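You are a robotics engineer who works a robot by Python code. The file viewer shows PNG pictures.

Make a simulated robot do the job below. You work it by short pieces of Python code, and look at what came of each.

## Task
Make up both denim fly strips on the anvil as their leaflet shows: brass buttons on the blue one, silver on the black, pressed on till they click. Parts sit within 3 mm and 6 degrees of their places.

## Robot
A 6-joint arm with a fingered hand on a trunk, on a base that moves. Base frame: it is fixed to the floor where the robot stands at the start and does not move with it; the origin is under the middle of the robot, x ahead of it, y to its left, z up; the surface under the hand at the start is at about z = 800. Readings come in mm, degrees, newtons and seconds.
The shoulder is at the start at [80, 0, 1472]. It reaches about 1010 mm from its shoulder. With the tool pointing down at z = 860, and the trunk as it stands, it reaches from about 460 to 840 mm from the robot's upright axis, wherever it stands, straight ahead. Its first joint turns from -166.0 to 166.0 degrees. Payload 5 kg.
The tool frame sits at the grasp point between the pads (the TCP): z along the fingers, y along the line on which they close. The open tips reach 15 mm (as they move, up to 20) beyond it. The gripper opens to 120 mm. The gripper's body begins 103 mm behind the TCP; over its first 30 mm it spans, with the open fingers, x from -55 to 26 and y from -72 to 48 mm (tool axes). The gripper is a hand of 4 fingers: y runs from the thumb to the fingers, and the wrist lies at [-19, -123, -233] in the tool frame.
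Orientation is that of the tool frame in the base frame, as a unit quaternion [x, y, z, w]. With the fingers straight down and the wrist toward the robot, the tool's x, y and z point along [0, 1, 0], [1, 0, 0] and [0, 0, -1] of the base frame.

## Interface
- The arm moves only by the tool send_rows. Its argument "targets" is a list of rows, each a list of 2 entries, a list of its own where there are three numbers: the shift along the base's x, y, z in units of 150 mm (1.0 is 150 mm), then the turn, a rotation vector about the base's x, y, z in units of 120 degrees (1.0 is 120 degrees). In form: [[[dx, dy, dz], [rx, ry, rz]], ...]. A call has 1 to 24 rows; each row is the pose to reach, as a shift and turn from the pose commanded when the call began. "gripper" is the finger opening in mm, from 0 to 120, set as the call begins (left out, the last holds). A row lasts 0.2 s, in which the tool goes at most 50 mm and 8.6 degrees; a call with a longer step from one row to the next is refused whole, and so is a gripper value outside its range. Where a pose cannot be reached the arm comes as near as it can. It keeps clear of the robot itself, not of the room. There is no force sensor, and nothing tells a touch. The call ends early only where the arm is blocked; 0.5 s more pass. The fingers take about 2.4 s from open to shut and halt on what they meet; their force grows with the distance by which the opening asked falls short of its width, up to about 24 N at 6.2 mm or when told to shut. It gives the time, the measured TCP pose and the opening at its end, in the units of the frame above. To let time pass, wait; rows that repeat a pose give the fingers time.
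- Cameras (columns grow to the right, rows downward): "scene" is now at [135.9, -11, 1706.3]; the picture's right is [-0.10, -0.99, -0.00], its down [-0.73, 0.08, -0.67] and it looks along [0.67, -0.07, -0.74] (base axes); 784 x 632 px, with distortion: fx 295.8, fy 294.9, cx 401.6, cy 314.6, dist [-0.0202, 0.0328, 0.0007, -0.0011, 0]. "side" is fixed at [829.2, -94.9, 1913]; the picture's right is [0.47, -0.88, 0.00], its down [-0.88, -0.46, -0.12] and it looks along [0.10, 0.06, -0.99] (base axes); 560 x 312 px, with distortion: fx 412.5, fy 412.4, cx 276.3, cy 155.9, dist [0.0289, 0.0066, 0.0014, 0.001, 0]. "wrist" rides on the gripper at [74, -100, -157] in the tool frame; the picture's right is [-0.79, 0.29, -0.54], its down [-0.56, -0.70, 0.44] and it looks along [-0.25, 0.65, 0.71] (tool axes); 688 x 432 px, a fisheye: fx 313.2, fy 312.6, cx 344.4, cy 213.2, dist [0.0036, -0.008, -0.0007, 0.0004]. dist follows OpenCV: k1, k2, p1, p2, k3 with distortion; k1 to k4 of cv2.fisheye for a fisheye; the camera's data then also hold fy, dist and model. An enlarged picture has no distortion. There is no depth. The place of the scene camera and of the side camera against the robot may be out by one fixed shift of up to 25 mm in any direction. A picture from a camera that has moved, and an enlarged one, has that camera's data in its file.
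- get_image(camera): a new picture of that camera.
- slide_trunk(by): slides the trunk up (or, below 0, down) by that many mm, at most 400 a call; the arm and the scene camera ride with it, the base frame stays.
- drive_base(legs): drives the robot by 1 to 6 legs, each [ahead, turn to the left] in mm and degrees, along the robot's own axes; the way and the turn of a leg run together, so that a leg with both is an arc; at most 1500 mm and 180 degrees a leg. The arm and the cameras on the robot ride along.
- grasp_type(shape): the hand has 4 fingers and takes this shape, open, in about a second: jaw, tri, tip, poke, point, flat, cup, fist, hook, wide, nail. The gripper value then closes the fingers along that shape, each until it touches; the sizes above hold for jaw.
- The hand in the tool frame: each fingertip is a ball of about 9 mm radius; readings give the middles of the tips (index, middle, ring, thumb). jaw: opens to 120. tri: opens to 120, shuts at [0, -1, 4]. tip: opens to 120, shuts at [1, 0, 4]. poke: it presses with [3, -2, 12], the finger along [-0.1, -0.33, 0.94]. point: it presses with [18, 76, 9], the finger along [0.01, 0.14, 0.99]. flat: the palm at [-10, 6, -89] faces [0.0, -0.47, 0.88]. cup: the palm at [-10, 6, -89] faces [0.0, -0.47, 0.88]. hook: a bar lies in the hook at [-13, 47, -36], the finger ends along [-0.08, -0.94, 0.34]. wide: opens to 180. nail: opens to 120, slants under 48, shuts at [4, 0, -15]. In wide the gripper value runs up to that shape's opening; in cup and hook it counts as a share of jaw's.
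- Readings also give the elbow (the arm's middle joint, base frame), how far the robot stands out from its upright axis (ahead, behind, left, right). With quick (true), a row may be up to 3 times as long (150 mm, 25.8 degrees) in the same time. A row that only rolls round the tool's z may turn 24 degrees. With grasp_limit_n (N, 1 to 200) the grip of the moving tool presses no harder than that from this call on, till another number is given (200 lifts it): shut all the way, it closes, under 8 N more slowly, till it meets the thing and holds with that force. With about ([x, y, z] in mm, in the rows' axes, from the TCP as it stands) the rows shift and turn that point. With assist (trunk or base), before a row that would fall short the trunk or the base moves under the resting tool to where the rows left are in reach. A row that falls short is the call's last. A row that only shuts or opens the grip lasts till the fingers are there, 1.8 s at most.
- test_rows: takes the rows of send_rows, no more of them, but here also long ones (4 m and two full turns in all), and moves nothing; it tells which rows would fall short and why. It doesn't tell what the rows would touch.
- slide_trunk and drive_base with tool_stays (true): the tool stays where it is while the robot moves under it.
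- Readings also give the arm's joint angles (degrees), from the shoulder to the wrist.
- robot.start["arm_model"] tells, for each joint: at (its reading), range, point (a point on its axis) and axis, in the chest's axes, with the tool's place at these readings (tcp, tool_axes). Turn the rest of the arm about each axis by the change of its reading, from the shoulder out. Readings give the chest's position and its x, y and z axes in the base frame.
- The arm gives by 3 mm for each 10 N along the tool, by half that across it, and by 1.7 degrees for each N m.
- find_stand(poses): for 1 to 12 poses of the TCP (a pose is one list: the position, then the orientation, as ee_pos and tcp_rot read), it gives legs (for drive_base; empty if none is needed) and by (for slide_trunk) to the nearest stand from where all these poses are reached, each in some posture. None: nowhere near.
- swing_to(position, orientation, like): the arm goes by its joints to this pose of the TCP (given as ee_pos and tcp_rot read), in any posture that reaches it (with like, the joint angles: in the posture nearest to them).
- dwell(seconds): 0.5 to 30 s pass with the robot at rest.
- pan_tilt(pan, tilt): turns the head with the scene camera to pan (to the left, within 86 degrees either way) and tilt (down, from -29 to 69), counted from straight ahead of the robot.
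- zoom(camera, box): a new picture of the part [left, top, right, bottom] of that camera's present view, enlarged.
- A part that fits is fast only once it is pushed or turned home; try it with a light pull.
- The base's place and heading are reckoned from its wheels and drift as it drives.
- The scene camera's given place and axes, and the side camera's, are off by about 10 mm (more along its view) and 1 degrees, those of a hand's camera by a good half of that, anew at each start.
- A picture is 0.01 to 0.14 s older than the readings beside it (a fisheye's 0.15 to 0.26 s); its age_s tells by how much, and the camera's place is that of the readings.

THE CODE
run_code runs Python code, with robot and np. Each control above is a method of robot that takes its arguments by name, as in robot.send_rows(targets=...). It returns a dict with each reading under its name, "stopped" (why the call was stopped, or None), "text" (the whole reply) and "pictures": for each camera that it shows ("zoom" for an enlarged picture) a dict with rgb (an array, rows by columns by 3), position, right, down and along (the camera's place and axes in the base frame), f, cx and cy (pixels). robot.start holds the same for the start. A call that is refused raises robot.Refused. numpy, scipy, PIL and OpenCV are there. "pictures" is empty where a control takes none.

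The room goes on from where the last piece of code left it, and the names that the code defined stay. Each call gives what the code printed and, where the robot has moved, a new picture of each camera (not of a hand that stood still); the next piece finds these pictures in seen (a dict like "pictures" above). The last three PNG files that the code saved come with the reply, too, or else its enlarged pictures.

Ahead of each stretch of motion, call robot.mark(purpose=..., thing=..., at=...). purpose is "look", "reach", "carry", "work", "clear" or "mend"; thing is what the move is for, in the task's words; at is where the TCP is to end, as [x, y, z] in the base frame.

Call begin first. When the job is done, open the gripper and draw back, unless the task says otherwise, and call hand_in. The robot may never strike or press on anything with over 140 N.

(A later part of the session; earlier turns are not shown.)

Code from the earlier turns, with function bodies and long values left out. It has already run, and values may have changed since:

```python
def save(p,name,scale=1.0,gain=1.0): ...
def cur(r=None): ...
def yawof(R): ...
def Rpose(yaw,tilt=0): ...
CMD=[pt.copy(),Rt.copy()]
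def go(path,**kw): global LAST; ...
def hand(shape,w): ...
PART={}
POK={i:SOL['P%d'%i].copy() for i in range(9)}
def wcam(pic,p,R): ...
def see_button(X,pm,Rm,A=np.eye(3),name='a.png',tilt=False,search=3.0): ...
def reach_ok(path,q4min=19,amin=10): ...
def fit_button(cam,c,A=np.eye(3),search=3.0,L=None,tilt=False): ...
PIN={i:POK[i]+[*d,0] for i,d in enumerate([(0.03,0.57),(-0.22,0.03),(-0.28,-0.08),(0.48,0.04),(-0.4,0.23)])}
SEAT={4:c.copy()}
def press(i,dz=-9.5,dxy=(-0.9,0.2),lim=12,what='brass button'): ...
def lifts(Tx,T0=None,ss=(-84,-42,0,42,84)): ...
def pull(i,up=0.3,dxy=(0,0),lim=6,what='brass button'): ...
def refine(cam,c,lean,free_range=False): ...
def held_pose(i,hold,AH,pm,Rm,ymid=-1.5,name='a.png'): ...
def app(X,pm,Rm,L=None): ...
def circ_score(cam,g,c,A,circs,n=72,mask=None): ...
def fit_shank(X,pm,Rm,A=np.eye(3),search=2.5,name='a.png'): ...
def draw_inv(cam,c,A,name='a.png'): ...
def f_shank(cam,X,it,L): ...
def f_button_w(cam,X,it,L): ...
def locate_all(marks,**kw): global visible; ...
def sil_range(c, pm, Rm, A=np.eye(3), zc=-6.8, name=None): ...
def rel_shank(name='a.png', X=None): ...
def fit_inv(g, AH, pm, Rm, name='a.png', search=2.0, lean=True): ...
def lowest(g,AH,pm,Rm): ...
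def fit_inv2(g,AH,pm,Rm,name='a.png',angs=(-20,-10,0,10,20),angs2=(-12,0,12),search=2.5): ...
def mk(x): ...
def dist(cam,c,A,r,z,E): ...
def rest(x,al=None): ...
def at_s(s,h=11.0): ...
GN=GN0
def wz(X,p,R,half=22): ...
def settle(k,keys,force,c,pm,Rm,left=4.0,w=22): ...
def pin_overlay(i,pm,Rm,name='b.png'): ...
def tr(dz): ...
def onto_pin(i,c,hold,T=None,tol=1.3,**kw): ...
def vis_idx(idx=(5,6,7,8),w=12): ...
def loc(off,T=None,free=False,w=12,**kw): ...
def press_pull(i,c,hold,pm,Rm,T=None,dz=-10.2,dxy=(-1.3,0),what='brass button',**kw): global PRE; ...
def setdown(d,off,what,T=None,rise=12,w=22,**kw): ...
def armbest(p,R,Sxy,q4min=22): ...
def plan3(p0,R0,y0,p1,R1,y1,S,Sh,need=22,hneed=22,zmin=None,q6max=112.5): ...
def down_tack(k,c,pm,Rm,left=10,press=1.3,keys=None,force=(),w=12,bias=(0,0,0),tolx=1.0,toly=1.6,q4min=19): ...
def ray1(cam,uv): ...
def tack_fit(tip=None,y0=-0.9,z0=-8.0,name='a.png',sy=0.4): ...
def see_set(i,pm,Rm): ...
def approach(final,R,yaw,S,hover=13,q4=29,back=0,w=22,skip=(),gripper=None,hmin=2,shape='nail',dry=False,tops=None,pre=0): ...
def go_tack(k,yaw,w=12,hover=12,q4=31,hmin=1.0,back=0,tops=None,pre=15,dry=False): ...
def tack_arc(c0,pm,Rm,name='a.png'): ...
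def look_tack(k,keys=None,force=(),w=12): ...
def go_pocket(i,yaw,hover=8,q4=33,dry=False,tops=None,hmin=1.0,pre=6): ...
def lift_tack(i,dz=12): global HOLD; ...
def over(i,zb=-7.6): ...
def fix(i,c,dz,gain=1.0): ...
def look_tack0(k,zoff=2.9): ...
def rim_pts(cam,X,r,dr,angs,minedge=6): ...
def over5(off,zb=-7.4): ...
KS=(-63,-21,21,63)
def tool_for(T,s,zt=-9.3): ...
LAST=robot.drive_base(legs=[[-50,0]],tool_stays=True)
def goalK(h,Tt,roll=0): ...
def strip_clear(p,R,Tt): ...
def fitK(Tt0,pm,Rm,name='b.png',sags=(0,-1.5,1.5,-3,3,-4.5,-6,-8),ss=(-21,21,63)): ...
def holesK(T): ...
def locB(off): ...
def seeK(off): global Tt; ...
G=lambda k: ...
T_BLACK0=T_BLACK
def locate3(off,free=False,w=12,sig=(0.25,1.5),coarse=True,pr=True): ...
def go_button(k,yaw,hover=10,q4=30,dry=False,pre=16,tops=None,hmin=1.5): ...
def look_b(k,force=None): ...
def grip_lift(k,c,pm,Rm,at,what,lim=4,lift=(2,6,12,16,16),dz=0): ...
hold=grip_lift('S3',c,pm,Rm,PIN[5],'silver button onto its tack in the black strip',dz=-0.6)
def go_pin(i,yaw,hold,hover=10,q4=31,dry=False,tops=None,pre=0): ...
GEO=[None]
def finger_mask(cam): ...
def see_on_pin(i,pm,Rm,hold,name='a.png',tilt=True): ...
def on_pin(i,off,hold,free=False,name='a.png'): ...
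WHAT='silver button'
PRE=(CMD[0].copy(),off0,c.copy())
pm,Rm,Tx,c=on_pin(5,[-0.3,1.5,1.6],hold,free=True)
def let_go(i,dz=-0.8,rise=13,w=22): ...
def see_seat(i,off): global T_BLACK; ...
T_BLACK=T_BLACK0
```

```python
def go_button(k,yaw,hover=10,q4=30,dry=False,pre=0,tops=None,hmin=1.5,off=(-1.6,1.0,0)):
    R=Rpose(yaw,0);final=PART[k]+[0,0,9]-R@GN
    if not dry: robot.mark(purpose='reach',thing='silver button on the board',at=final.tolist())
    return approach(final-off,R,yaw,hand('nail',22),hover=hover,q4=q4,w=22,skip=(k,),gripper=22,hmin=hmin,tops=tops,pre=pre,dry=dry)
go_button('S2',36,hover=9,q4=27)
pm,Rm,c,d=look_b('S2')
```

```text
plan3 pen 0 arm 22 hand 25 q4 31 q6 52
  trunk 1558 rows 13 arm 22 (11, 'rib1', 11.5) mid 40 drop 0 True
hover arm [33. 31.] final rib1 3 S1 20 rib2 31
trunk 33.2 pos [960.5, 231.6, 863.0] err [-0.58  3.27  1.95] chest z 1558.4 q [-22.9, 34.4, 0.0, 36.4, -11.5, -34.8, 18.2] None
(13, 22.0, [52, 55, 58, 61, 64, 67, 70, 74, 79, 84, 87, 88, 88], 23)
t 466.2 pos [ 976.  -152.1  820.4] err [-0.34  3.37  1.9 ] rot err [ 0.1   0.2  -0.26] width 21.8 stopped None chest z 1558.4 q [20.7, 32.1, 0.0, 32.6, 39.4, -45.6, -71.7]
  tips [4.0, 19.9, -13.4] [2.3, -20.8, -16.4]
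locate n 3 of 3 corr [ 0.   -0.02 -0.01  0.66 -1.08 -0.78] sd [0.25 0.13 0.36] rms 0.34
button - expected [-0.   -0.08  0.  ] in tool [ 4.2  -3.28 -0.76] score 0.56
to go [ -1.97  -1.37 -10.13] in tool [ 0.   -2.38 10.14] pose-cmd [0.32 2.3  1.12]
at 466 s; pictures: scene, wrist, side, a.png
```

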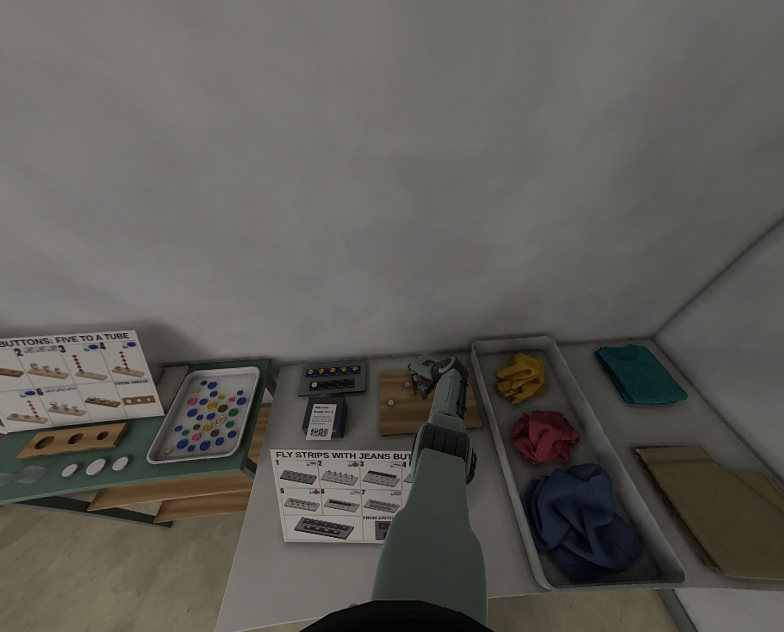

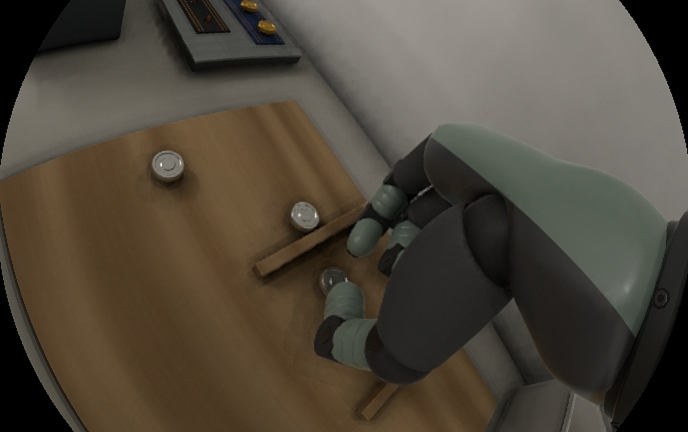

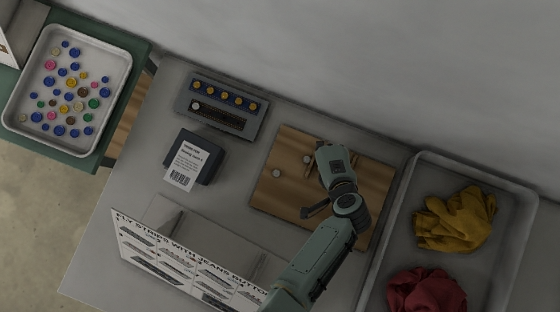

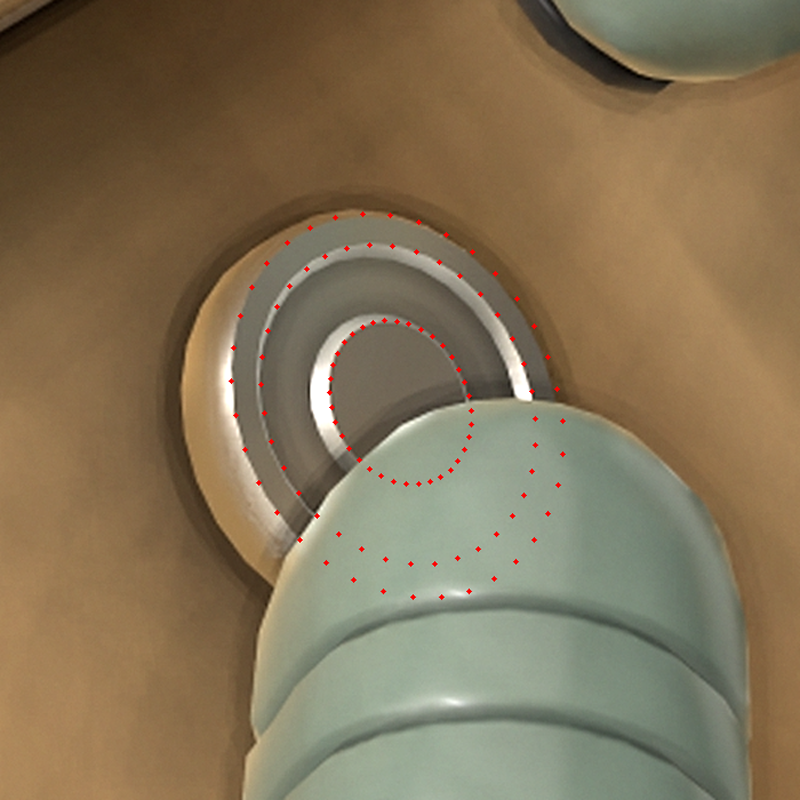

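```python
def settle2(k,dxy,dz):
    path=[(CMD[0]+np.array([dxy[0]*a,dxy[1]*a,dz*b]),CMD[1]) for a,b in ((0.85,0.4),(1,0.85),(1,1),(1,1))];assert reach_ok(path);go(path)
    pm,Rm,c,d=look_b(k);g=d@Rm
    if abs(g[0])<1.1 and abs(g[1])<1.8:
        tr(d[2]);pm,Rm,c,d=look_b(k)
    else: print('STOP')
    return pm,Rm,c,d
pm,Rm,c,d=settle2('S2',(-1.35,-0.95),-5)
```

```text
reach: arm 34 q4 27..29 True
t 467.2 pos [ 974.5 -152.6  816.6] err [-0.49  3.82  3.1 ] rot err [ 0.26  0.25 -0.36] width 21.8 stopped None chest z 1558.4 q [20.8, 32.7, 0.0, 30.4, 40.4, -44.4, -73.2]
  tips [4.0, 19.9, -13.4] [2.3, -20.8, -16.4]
locate n 3 of 3 corr [-0.1  -0.05  0.14  0.39 -1.79 -2.01] sd [0.27 0.13 0.38] rms 0.35
button - expected [0.1  0.09 0.  ] in tool [ 4.25 -0.96 -5.79] score 0.61
to go [-0.1   0.02 -5.11] in tool [ 0.05 -0.06  5.11] pose-cmd [-0.1   2.03  1.09]
trunk -5.1 pos [973.1, -152.9, 810.8] err [-1.89  3.52  2.4 ] chest z 1552.8 q [20.9, 32.8, 0.0, 30.4, 40.5, -44.8, -73.8] None
locate n 3 of 3 corr [-0.03  0.08 -0.08  1.61 -1.41 -1.76] sd [0.26 0.14 0.36] rms 0.37
button - expected [ 0.   -0.05  0.  ] in tool [  4.07  -1.   -11.34] score 0.74
to go [ 0.   -0.17  0.44] in tool [-0.13 -0.1  -0.44] pose-cmd [-0.28  2.12  0.64]
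at 468 s; pictures: scene, wrist, side, a.png
```

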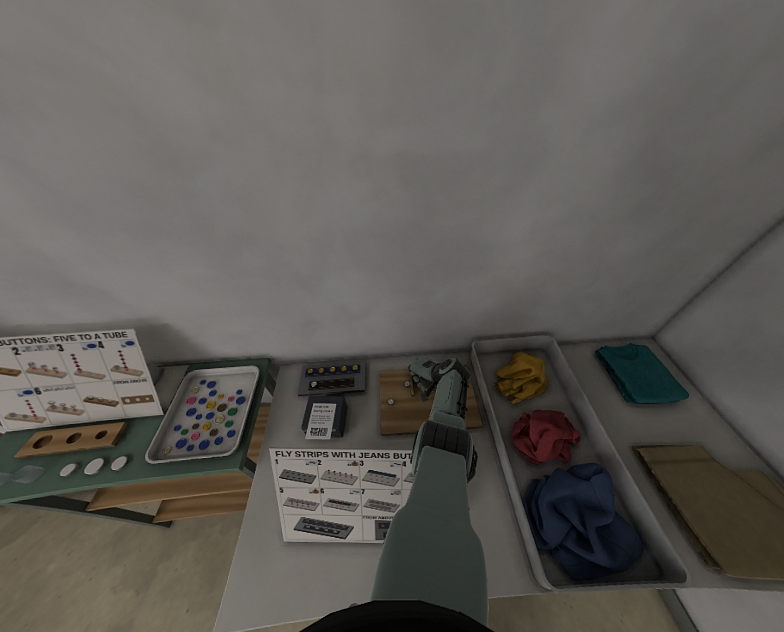

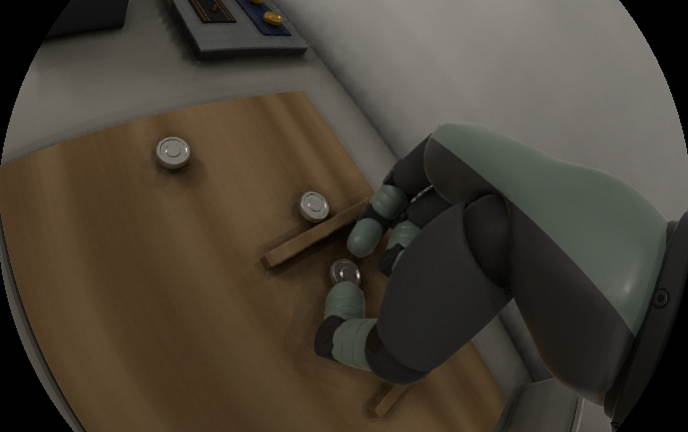

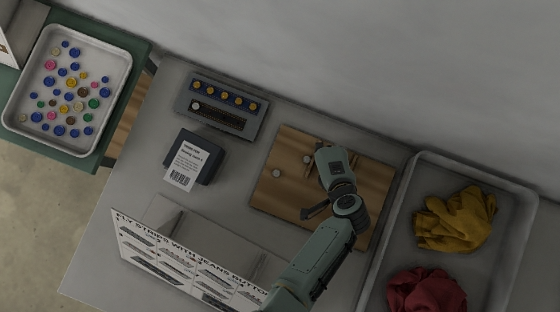

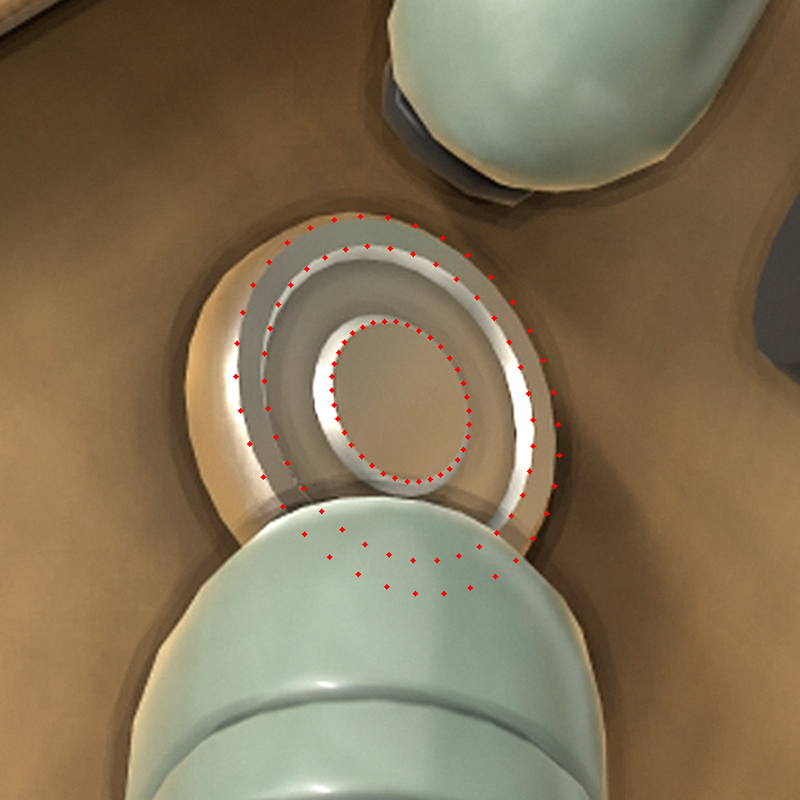

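```python
def in_grip(g,name=None,tilt=True,A=None,search=2.4):
    p_,R_=cur();R_=CMD[1];c=p_+R_@g;w_=wcam(wz(c,p_,R_,32),p_,R_);L=[];GEO[0]=(p_,R_)
    try: cw,s=fit_button(w_,c,L=L,tilt=tilt,search=search)
    finally: GEO[0]=None
    gg=(cw-p_)@R_;print('  t',LAST['time'],'in grip',gg,'score %.2f'%s)
    if name: save(L[0],name,1)
    return gg,L[0]
hold=grip_lift('S2',c,pm,Rm,PIN[6],'silver button onto its tack in the black strip',dz=0.0)
PART.pop('S2')
def go_pin(i,yaw,hold,hover=8.5,q4=30,dry=False,tops=None,pre=0,off=(-0.4,1.6,0)):
    R=Rpose(yaw,0);final=PIN[i]+[0,0,11.2]-R@hold
    if not dry: robot.mark(purpose='carry',thing='silver button onto its tack in the black strip',at=final.tolist())
    return approach(final-off,R,yaw,np.vstack([hand('nail',12),[[*(hold+[0,0,4]),10]]]),hover=hover,q4=q4,w=12,dry=dry,tops=tops,pre=pre)
for yaw in (22,30):
    try: path,Sh=go_pin(6,yaw,hold,dry=True);print([(np.round(p).astype(int).tolist(),round(yawof(R))) for p,R in path])
    except AssertionError as e: print('no',e)
```

```text
t 469.2 pos [ 973.  -152.9  810.9] err [-1.99  3.52  2.5 ] rot err [0.21 0.15 0.1 ] width 11.9 stopped None chest z 1552.8 q [20.9, 32.8, 0.0, 30.4, 40.5, -44.8, -73.8]
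  tips [6.0, 14.0, -14.3] [2.8, -19.2, -15.8]
  free lean: shift [-0.01  0.02] axis leans to x 0.6 y -1.2 deg score 0.54 -> 0.54
  t 469.2 in grip [  4.47  -2.04 -11.34] score 0.54
t 470.6 pos [ 975.1 -153.4  826.5] err [0.11 3.02 2.1 ] rot err [0.21 0.15 0.1 ] width 12.1 stopped None chest z 1552.8 q [21.0, 30.0, 0.0, 38.6, 37.3, -49.0, -69.2]
  tips [6.0, 14.0, -14.3] [2.8, -19.2, -15.8]
  free lean: shift [-0.02 -0.03] axis leans to x -0.0 y -1.4 deg score 0.51 -> 0.51
  t 470.6 in grip [  5.03  -2.16 -11.34] score 0.51
hold [  4.94  -2.04 -11.15] g1 [  4.47  -2.04 -11.34] g2 [  5.03  -2.16 -11.34]
plan3 pen 0 arm 20 hand 31 q4 27 q6 53
  trunk 1553 rows 12 arm 20 (10, 'P1', 14.0) mid 38 drop 0 True
hover arm [36. 27.] final P1 8 P2 14 box 16
[([977, -144, 837], 36), ([980, -115, 854], 36), ([982, -77, 865], 36), ([982, -37, 869], 36), ([981, 3, 870], 36), ([979, 43, 870], 35), ([976, 82, 868], 33), ([973, 121, 861], 31), ([969, 158, 846], 27), ([967, 179, 831], 23), ([967, 185, 824], 22), ([967, 185, 824], 22)]
plan3 pen 0 arm 20 hand 35 q4 30 q6 53
  trunk 1553 rows 11 arm 20 (10, 'P1', 20.9) mid 56 drop 8 True
hover arm [32. 30.] final P1 8 P2 18 box 20
[([977, -144, 837], 36), ([980, -115, 854], 36), ([982, -77, 865], 36), ([982, -38, 868], 36), ([980, 2, 870], 36), ([978, 42, 871], 36), ([975, 81, 871], 35), ([972, 120, 866], 34), ([970, 157, 853], 32), ([968, 179, 839], 31), ([967, 186, 832], 30)]
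at 471 s; pictures: scene, wrist, side, a.png
```

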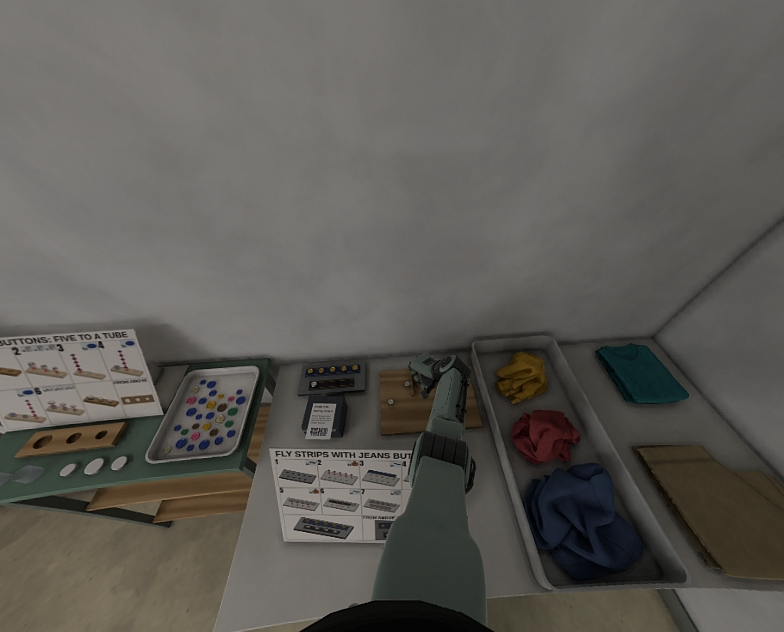

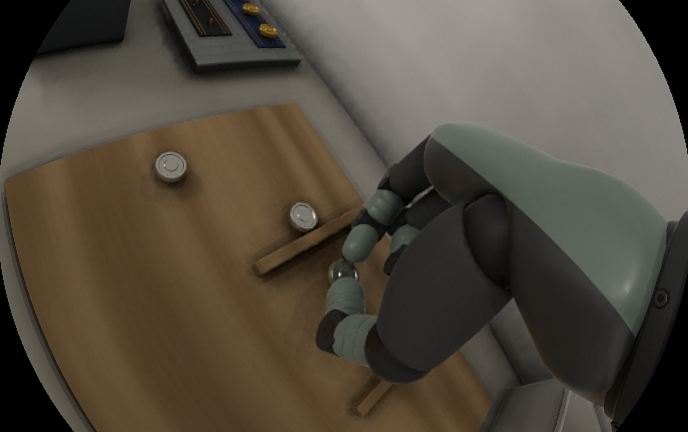

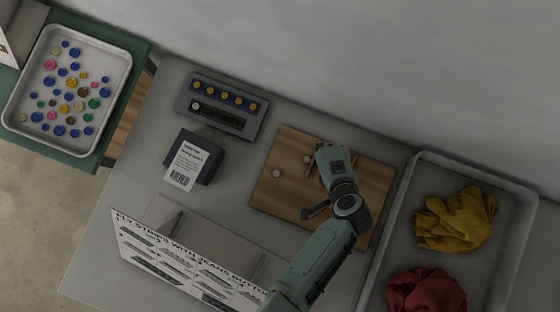

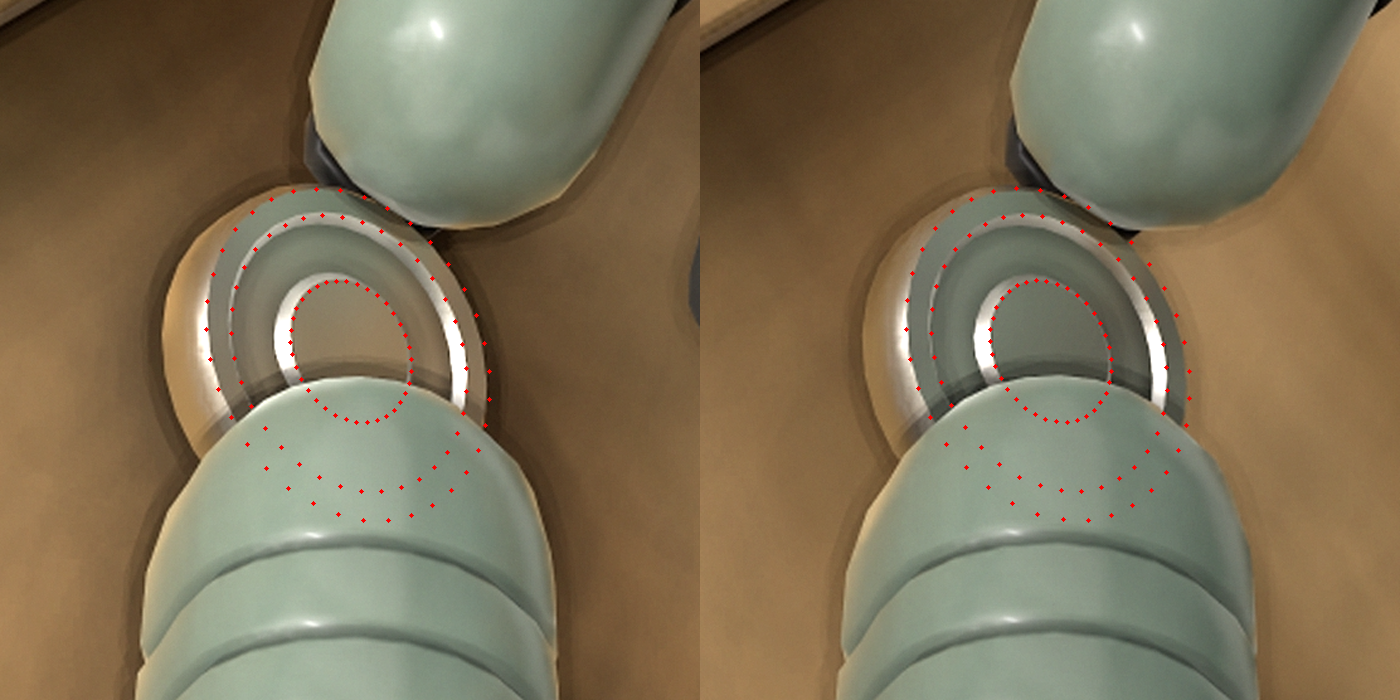

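```python
hold=np.array([4.62,-1.6,-10.5])
go_pin(6,28,hold,hover=9,q4=30.5)
pm,Rm,Tx=locate3([-0.4,1.6,1.8]);c=see_on_pin(6,pm,Rm,hold)
```

```text
plan3 pen 0 arm 20 hand 34 q4 30 q6 53
  trunk 1553 rows 11 arm 20 (10, 'P1', 20.1) mid 56 drop 6 True
hover arm [31. 30.] final P1 8 P2 18 box 19
(11, 19.5, [86, 79, 73, 68, 65, 62, 61, 60, 59, 57, 56], 24)
t 473.8 pos [968.1 187.5 833. ] err [1.49 1.52 2.02] rot err [ 0.    0.   -0.01] width 11.7 stopped None chest z 1552.8 q [-16.9, 34.4, 0.0, 31.8, 3.9, -29.1, -5.9]
  tips [6.0, 14.0, -14.3] [2.8, -19.2, -15.8]
trunk -6.0 pos [967.2, 188.1, 827.9] err [0.59 2.12 2.92] chest z 1546.6 q [-16.9, 34.3, 0.0, 31.7, 3.9, -29.0, -5.9] None
coarse [[-1.9, 0.9, 0.0], [-2.2, 1.1, 0.0]]
dashes [('b', 27), ('b', 20), ('b', 8), ('k', 10), ('k', 24), ('k', 31)] corr [-0.11 -0.05 -0.07  0.06 -0.   -0.12] sd [0.11 0.08 0.09] black change [ 0.   -0.   -0.07 -0.12 -0.03  0.01] med 0.10 pose-cmd [1.71 0.6  1.68]
  free lean: shift [-0.   -0.05] axis leans to x 0.9 y 1.0 deg score 0.49 -> 0.50
button top - pin base [ 2.15 -0.83 21.91] in tool [  4.71  -1.47 -10.5 ] score 0.49 | pose - cmd [1.71 0.6  1.68]
at 475 s; pictures: scene, wrist, side, a.png
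```

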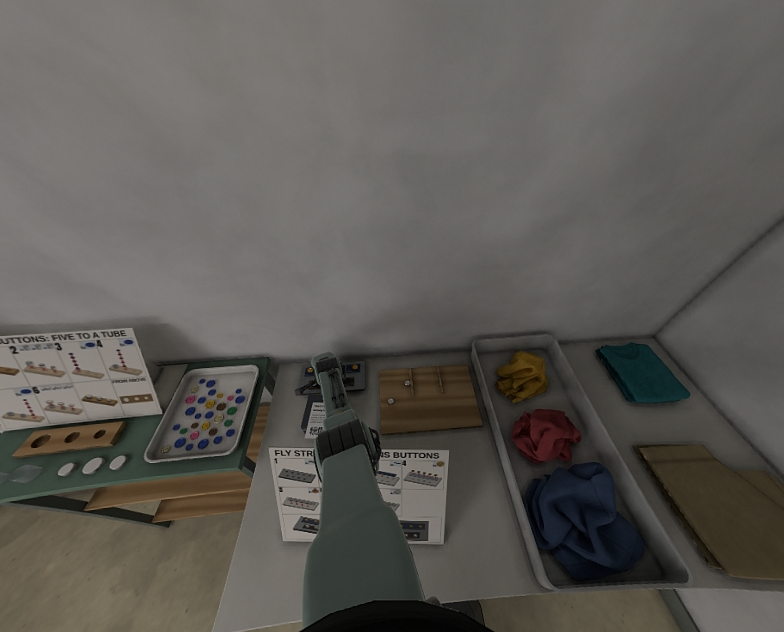

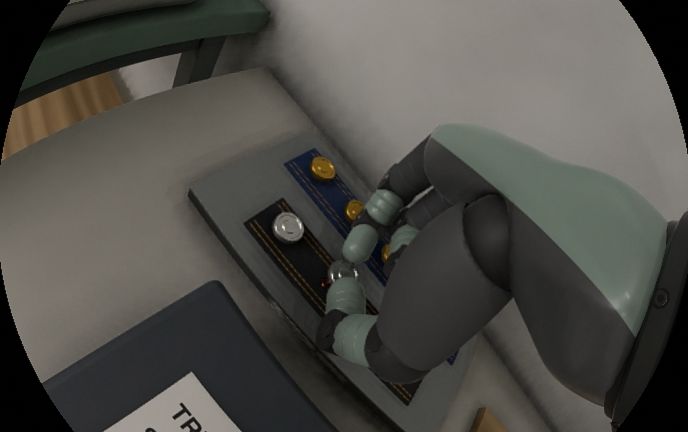

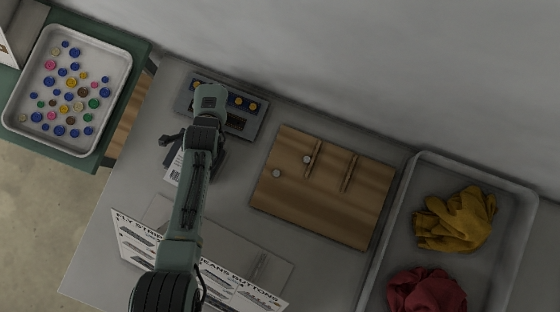

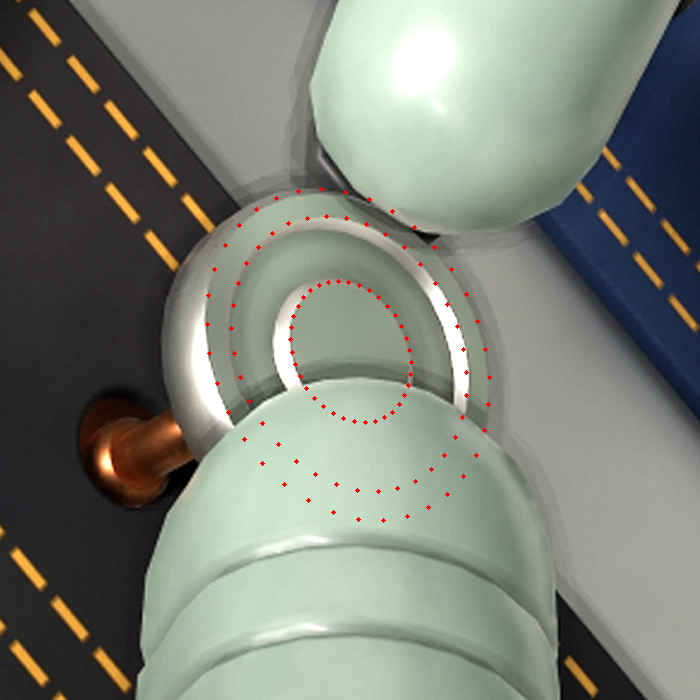

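```python
path=[(CMD[0]+np.array([-1.15*a,0.35*a,-1.5*b]),CMD[1]) for a,b in ((1,0.6),(1,1),(1,1),(1,1))];assert reach_ok(path);go(path)
pm,Rm,Tx=locate3([0.6,1.1,1.8]);c=see_on_pin(6,pm,Rm,hold);pin_overlay(6,pm,Rm)
```

```text
reach: arm 30 q4 30..31 True
t 475.5 pos [965.3 187.8 825.2] err [-0.16  1.47  1.72] rot err [ 0.    0.   -0.01] width 11.7 stopped None chest z 1546.6 q [-17.0, 34.3, 0.0, 31.5, 3.9, -28.7, -5.8]
  tips [6.0, 14.0, -14.3] [2.8, -19.2, -15.8]
coarse [[0.6, 1.1, 0.0], [0.6, 1.3, 0.0]]
dashes [('b', 27), ('b', 19), ('b', 8), ('k', 7), ('k', 23), ('k', 31)] corr [-0.09 -0.14 -0.06  0.81  0.18 -0.97] sd [0.12 0.08 0.09] black change [ 0.   -0.   -0.06 -0.04 -0.05 -0.  ] med 0.12 pose-cmd [0.81 0.06 0.83]
  free lean: shift [-0.07 -0.04] axis leans to x -0.8 y 0.4 deg score 0.51 -> 0.52
button top - pin base [ 0.02 -1.08 19.56] in tool [  4.7   -1.57 -10.5 ] score 0.51 | pose - cmd [0.81 0.06 0.83]
at 476 s; pictures: scene, wrist, side, a.png, b.png
```

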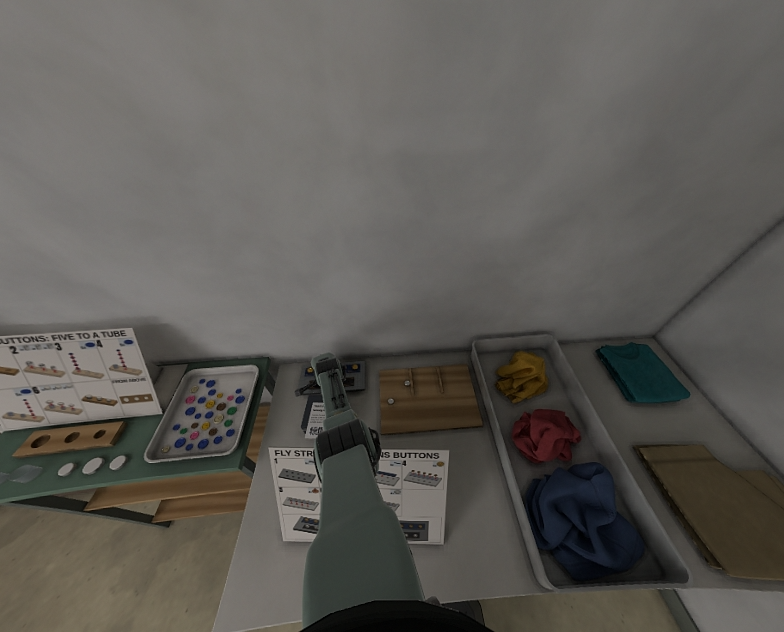

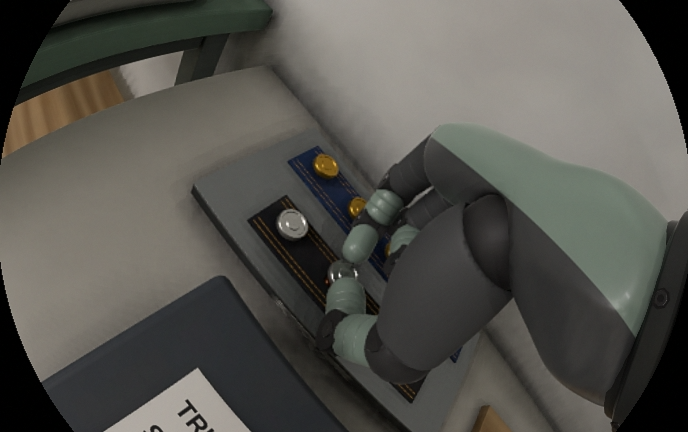

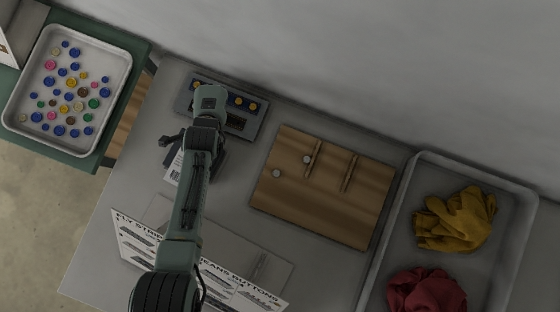

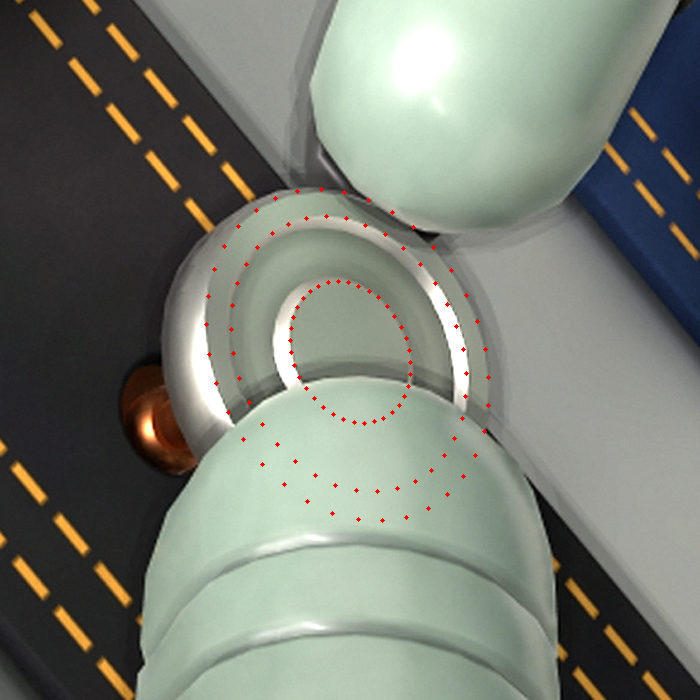

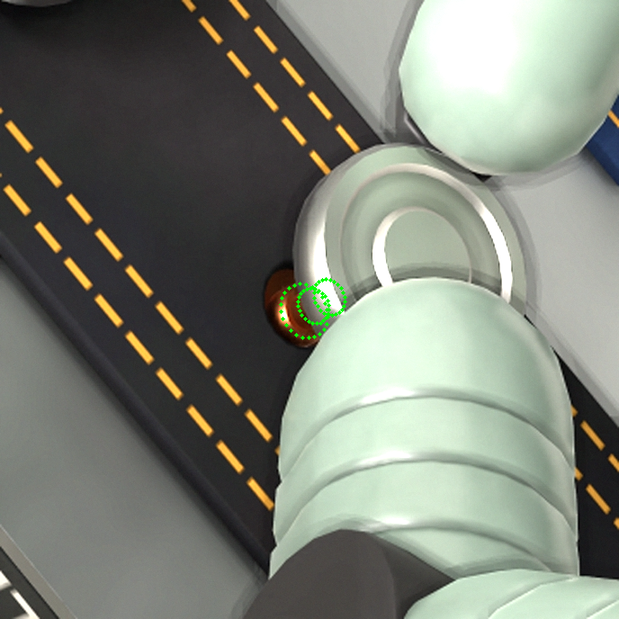

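```python
path=[(CMD[0]+np.array([0.1*a,0.7*a,-0.3*b]),CMD[1]) for a,b in ((1,1),(1,1),(1,1))];assert reach_ok(path);go(path)
pm,Rm,Tx=locate3([0.9,0.4,1.2]);c=see_on_pin(6,pm,Rm,hold)
if np.hypot(*(c-PIN[6])[:2])<0.9:
    o=pm-CMD[0];tr(12.7-(c-PIN[6])[2]);pm,Rm,Tx=locate3(o);c=see_on_pin(6,pm,Rm,hold)
```

```text
reach: arm 31 q4 30..30 True
t 476.2 pos [965.1 188.8 826.2] err [-0.46  1.77  3.02] rot err [ 0.    0.   -0.01] width 11.7 stopped None chest z 1546.6 q [-17.1, 34.5, 0.0, 31.1, 3.8, -28.5, -5.6]
  tips [6.0, 14.0, -14.3] [2.8, -19.2, -15.8]
coarse [[0.4, -0.1, 0.0], [-0.0, -0.0, 0.0]]
dashes [('b', 27), ('b', 19), ('b', 9), ('k', 8), ('k', 20), ('k', 31)] corr [-0.04 -0.18 -0.05 -0.06 -0.06 -0.08] sd [0.11 0.08 0.09] black change [ 0.   -0.   -0.07 -0.16 -0.06  0.01] med 0.14 pose-cmd [0.66 0.41 1.12]
  free lean: shift [0.11 0.08] axis leans to x 0.9 y 1.1 deg score 0.51 -> 0.51
button top - pin base [-0.05 -0.03 19.56] in tool [  4.72  -1.58 -10.5 ] score 0.51 | pose - cmd [0.66 0.41 1.12]
trunk -6.9 pos [964.4, 188.5, 817.6] err [-1.16  1.47  1.32] chest z 1540.0 q [-17.1, 34.5, 0.0, 31.1, 3.8, -28.5, -5.6] None
coarse [[-0.6, -0.5, 0.0], [-0.9, -0.4, 0.0]]
dashes [('b', 27), ('b', 17), ('b', 6), ('k', 9), ('k', 7), ('k', 20), ('k', 29)] corr [-0.08 -0.01 -0.05 -0.33 -0.12  0.23] sd [0.11 0.07 0.09] black change [-0.    0.   -0.06 -0.05 -0.04 -0.01] med 0.14 pose-cmd [1.07 0.7  1.35]
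  free lean: shift [-0.03 -0.03] axis leans to x -0.8 y -1.0 deg score 0.51 -> 0.52
button top - pin base [ 0.38  0.21 12.88] in tool [  4.68  -1.59 -10.5 ] score 0.51 | pose - cmd [1.07 0.7  1.35]
at 477 s; pictures: scene, wrist, side, a.png
```

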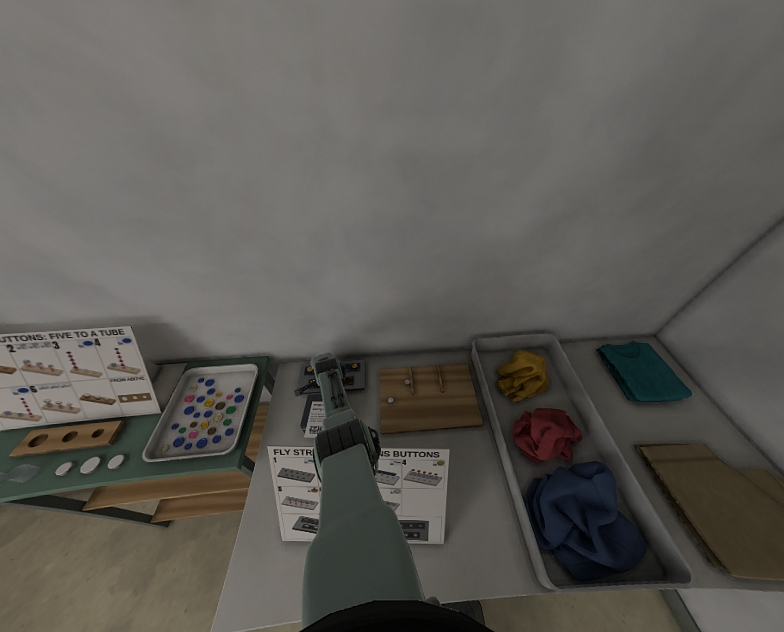

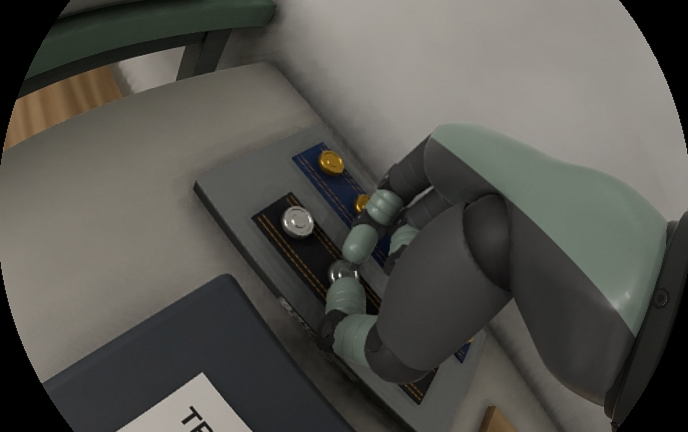

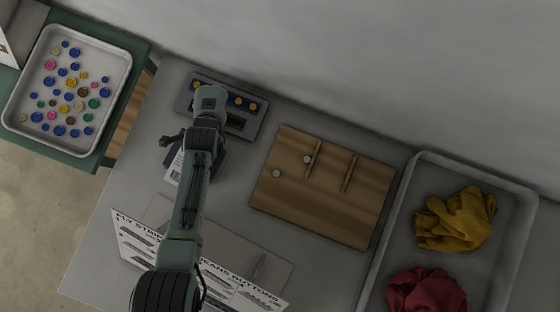

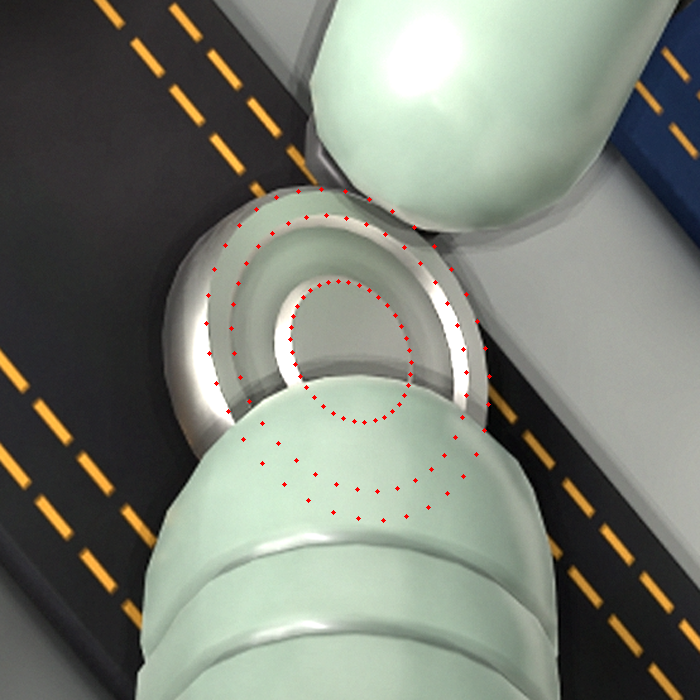

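```python
def press_pull(i,c,hold,pm,off0,dxy=(-1.4,-0.6)):
    global PRE
    off0=np.array(off0,float);e=(c-PIN[i]-(pm-CMD[0]-off0));h=e[2];e=e[:2];PRE=(CMD[0].copy(),off0,c.copy())
    press(i,dz=2.3-h,dxy=np.array(dxy)-0.7*e,what=WHAT)
    pm,Rm,Tx=locate3(off0+[1.9,0.8,8.5]);c=see_on_pin(i,pm,Rm,hold,name='b.png');f=((pm-CMD[0])[2]-off0[2])/0.3;print('press about %.0f N'%f)
    if f<17 or (c-PIN[i])[2]>11.5: print('WEAK');return pm,Rm,Tx,c
    pull(i,up=13.7-h,dxy=-0.8*e+0.7*(POK[i]-PIN[i])[:2],what=WHAT)
    pm,Rm,Tx=locate3(off0,free=True);c=see_on_pin(i,pm,Rm,hold);print('lifts',lifts(Tx,T_BLACK,KS));return pm,Rm,Tx,c
pm,Rm,Tx,c=press_pull(6,c,hold,pm,[0.9,0.6,1.3])
```

```text
reach: arm 25 q4 23..29 True
t 478.6 pos [966.5 189.3 815.8] err [ 2.48  2.95 10.06] rot err [ 0.27 -0.43 -0.01] width 12.8 stopped None chest z 1540.2 q [-17.0, 35.9, 0.0, 27.6, 4.4, -26.1, -6.3]
  tips [4.5, 14.1, -14.9] [3.2, -18.2, -17.1]
coarse [[-0.5, 0.0, 0.0], [-0.7, 0.1, 0.0]]
dashes [('b', 27), ('b', 18), ('b', 8), ('k', 10), ('k', 6), ('k', 20), ('k', 29)] corr [-0.04 -0.11 -0.07 -0.25 -0.01  0.03] sd [0.11 0.07 0.08] black change [ 0.    0.   -0.06 -0.11  0.04  0.  ] med 0.12 pose-cmd [3.16 1.32 9.83]
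  free lean: shift [ 0.01 -0.03] axis leans to x 0.0 y -0.1 deg score 0.53 -> 0.53
button top - pin base [ 1.21 -0.02 10.82] in tool [  4.39  -1.33 -10.5 ] score 0.53 | pose - cmd [3.16 1.32 9.83]
press about 28 N
t 479.7 pos [965.4 188.1 818.3] err [-0.1   1.02  1.16] rot err [ 0.04 -0.16 -0.01] width 10.9 stopped None chest z 1539.5 q [-17.1, 34.2, 0.0, 31.8, 3.7, -29.0, -5.6]
  tips [3.8, 14.5, -13.9] [3.4, -17.8, -16.2]
coarse [[1.5, 1.0, 0.0], [2.1, 1.3, 0.0]]
dashes [('b', 27), ('b', 18), ('k', 9), ('k', 6), ('k', 20), ('k', 30)] corr [-0.14  0.05 -0.07  1.17  0.37 -1.25] sd [0.25 0.1  0.32] black change [ 0.03  0.5   0.02 -0.22 -0.31  0.43] med 0.14 pose-cmd [ 0.29 -0.15  0.05]
  free lean: shift [0.01 0.01] axis leans to x 0.6 y -0.2 deg score 0.50 -> 0.51
button top - pin base [-0.79 -0.81 12.45] in tool [  4.62  -1.99 -10.5 ] score 0.50 | pose - cmd [ 0.29 -0.15  0.05]
lifts [0.4, 0.42, 0.44, 0.45]
at 480 s; pictures: scene, wrist, side, b.png, a.png
```

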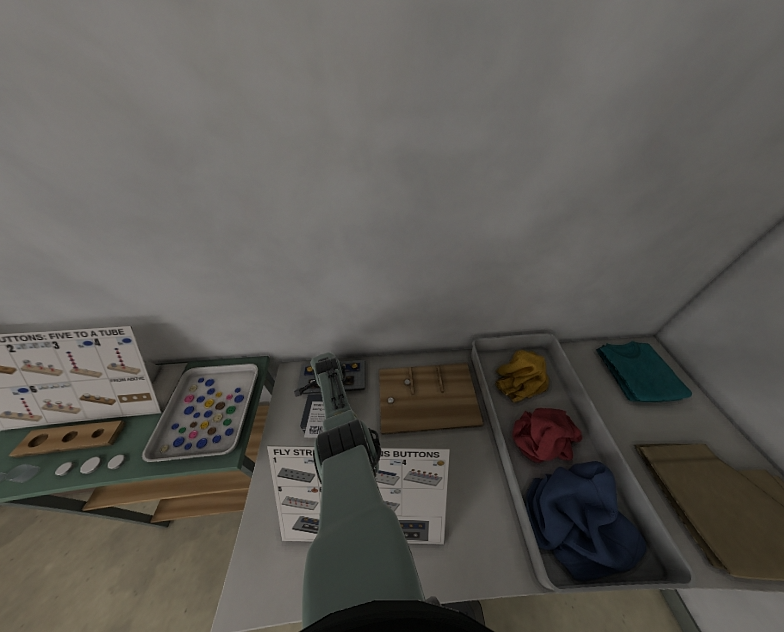

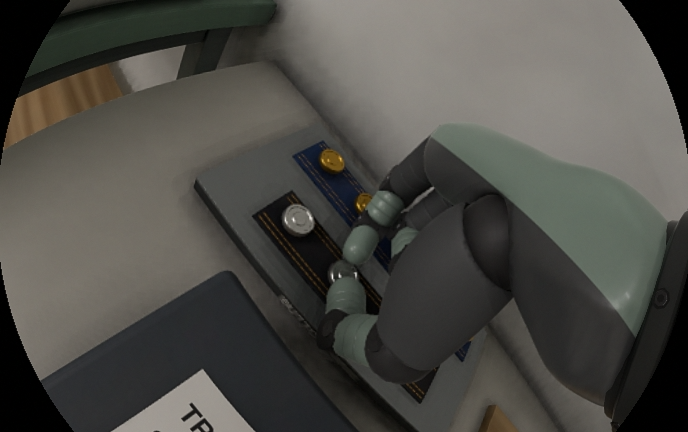

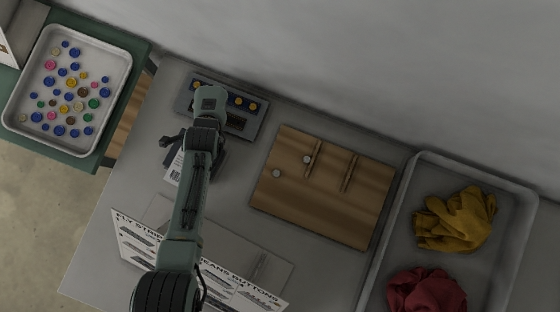

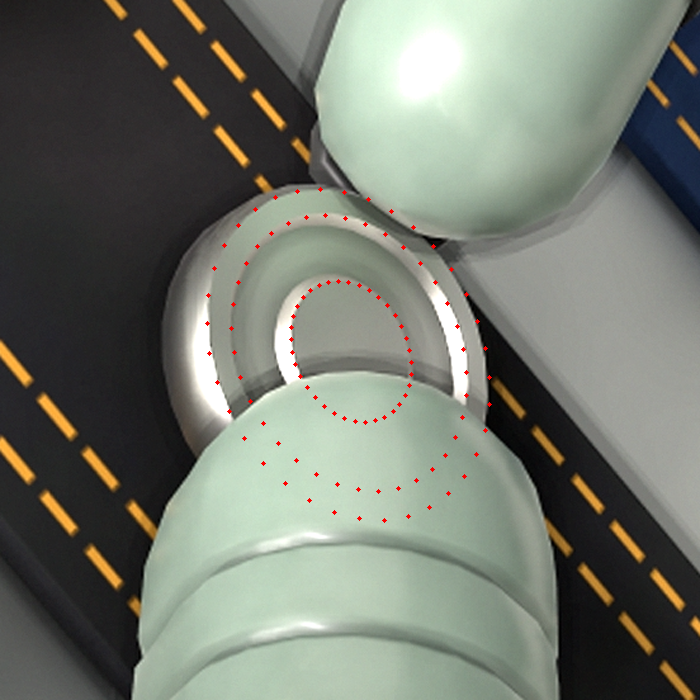

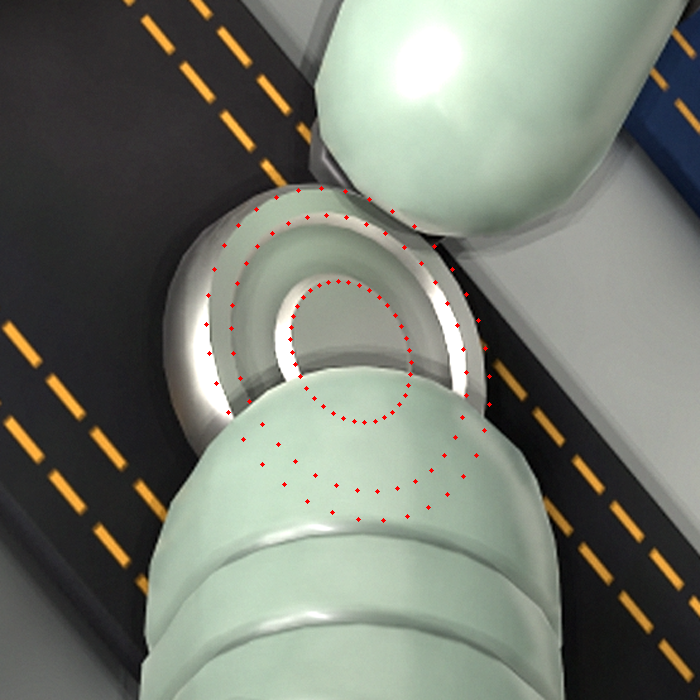

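```python
tr(0.8);pm,Rm,Tx=locate3([0.5,0.2,0.6],free=True);c=see_on_pin(6,pm,Rm,hold);print('lifts',lifts(Tx,T_BLACK,KS))
```

```text
trunk 0.8 pos [965.0, 188.8, 819.6] err [-0.5   1.72  1.66] chest z 1539.6 q [-17.1, 33.9, 0.0, 32.5, 3.7, -29.4, -5.5] None
coarse [[0.5, 0.6, 0.0], [0.3, 0.1, 0.0]]
dashes [('b', 27), ('b', 18), ('k', 8), ('k', 6), ('k', 22), ('k', 30)] corr [-0.12  0.02 -0.05  0.09  0.35 -0.04] sd [0.25 0.1  0.32] black change [-1.54  0.13  0.08 -0.16  0.04  2.3 ] med 0.11 pose-cmd [0.21 0.2  0.56]
  free lean: shift [0.03 0.05] axis leans to x 0.4 y -0.8 deg score 0.50 -> 0.52
button top - pin base [-0.91 -0.49 13.76] in tool [  4.62  -2.04 -10.5 ] score 0.50 | pose - cmd [0.21 0.2  0.56]
lifts [4.0, 2.86, 1.73, 0.6]
at 480 s; pictures: scene, wrist, side, a.png
```

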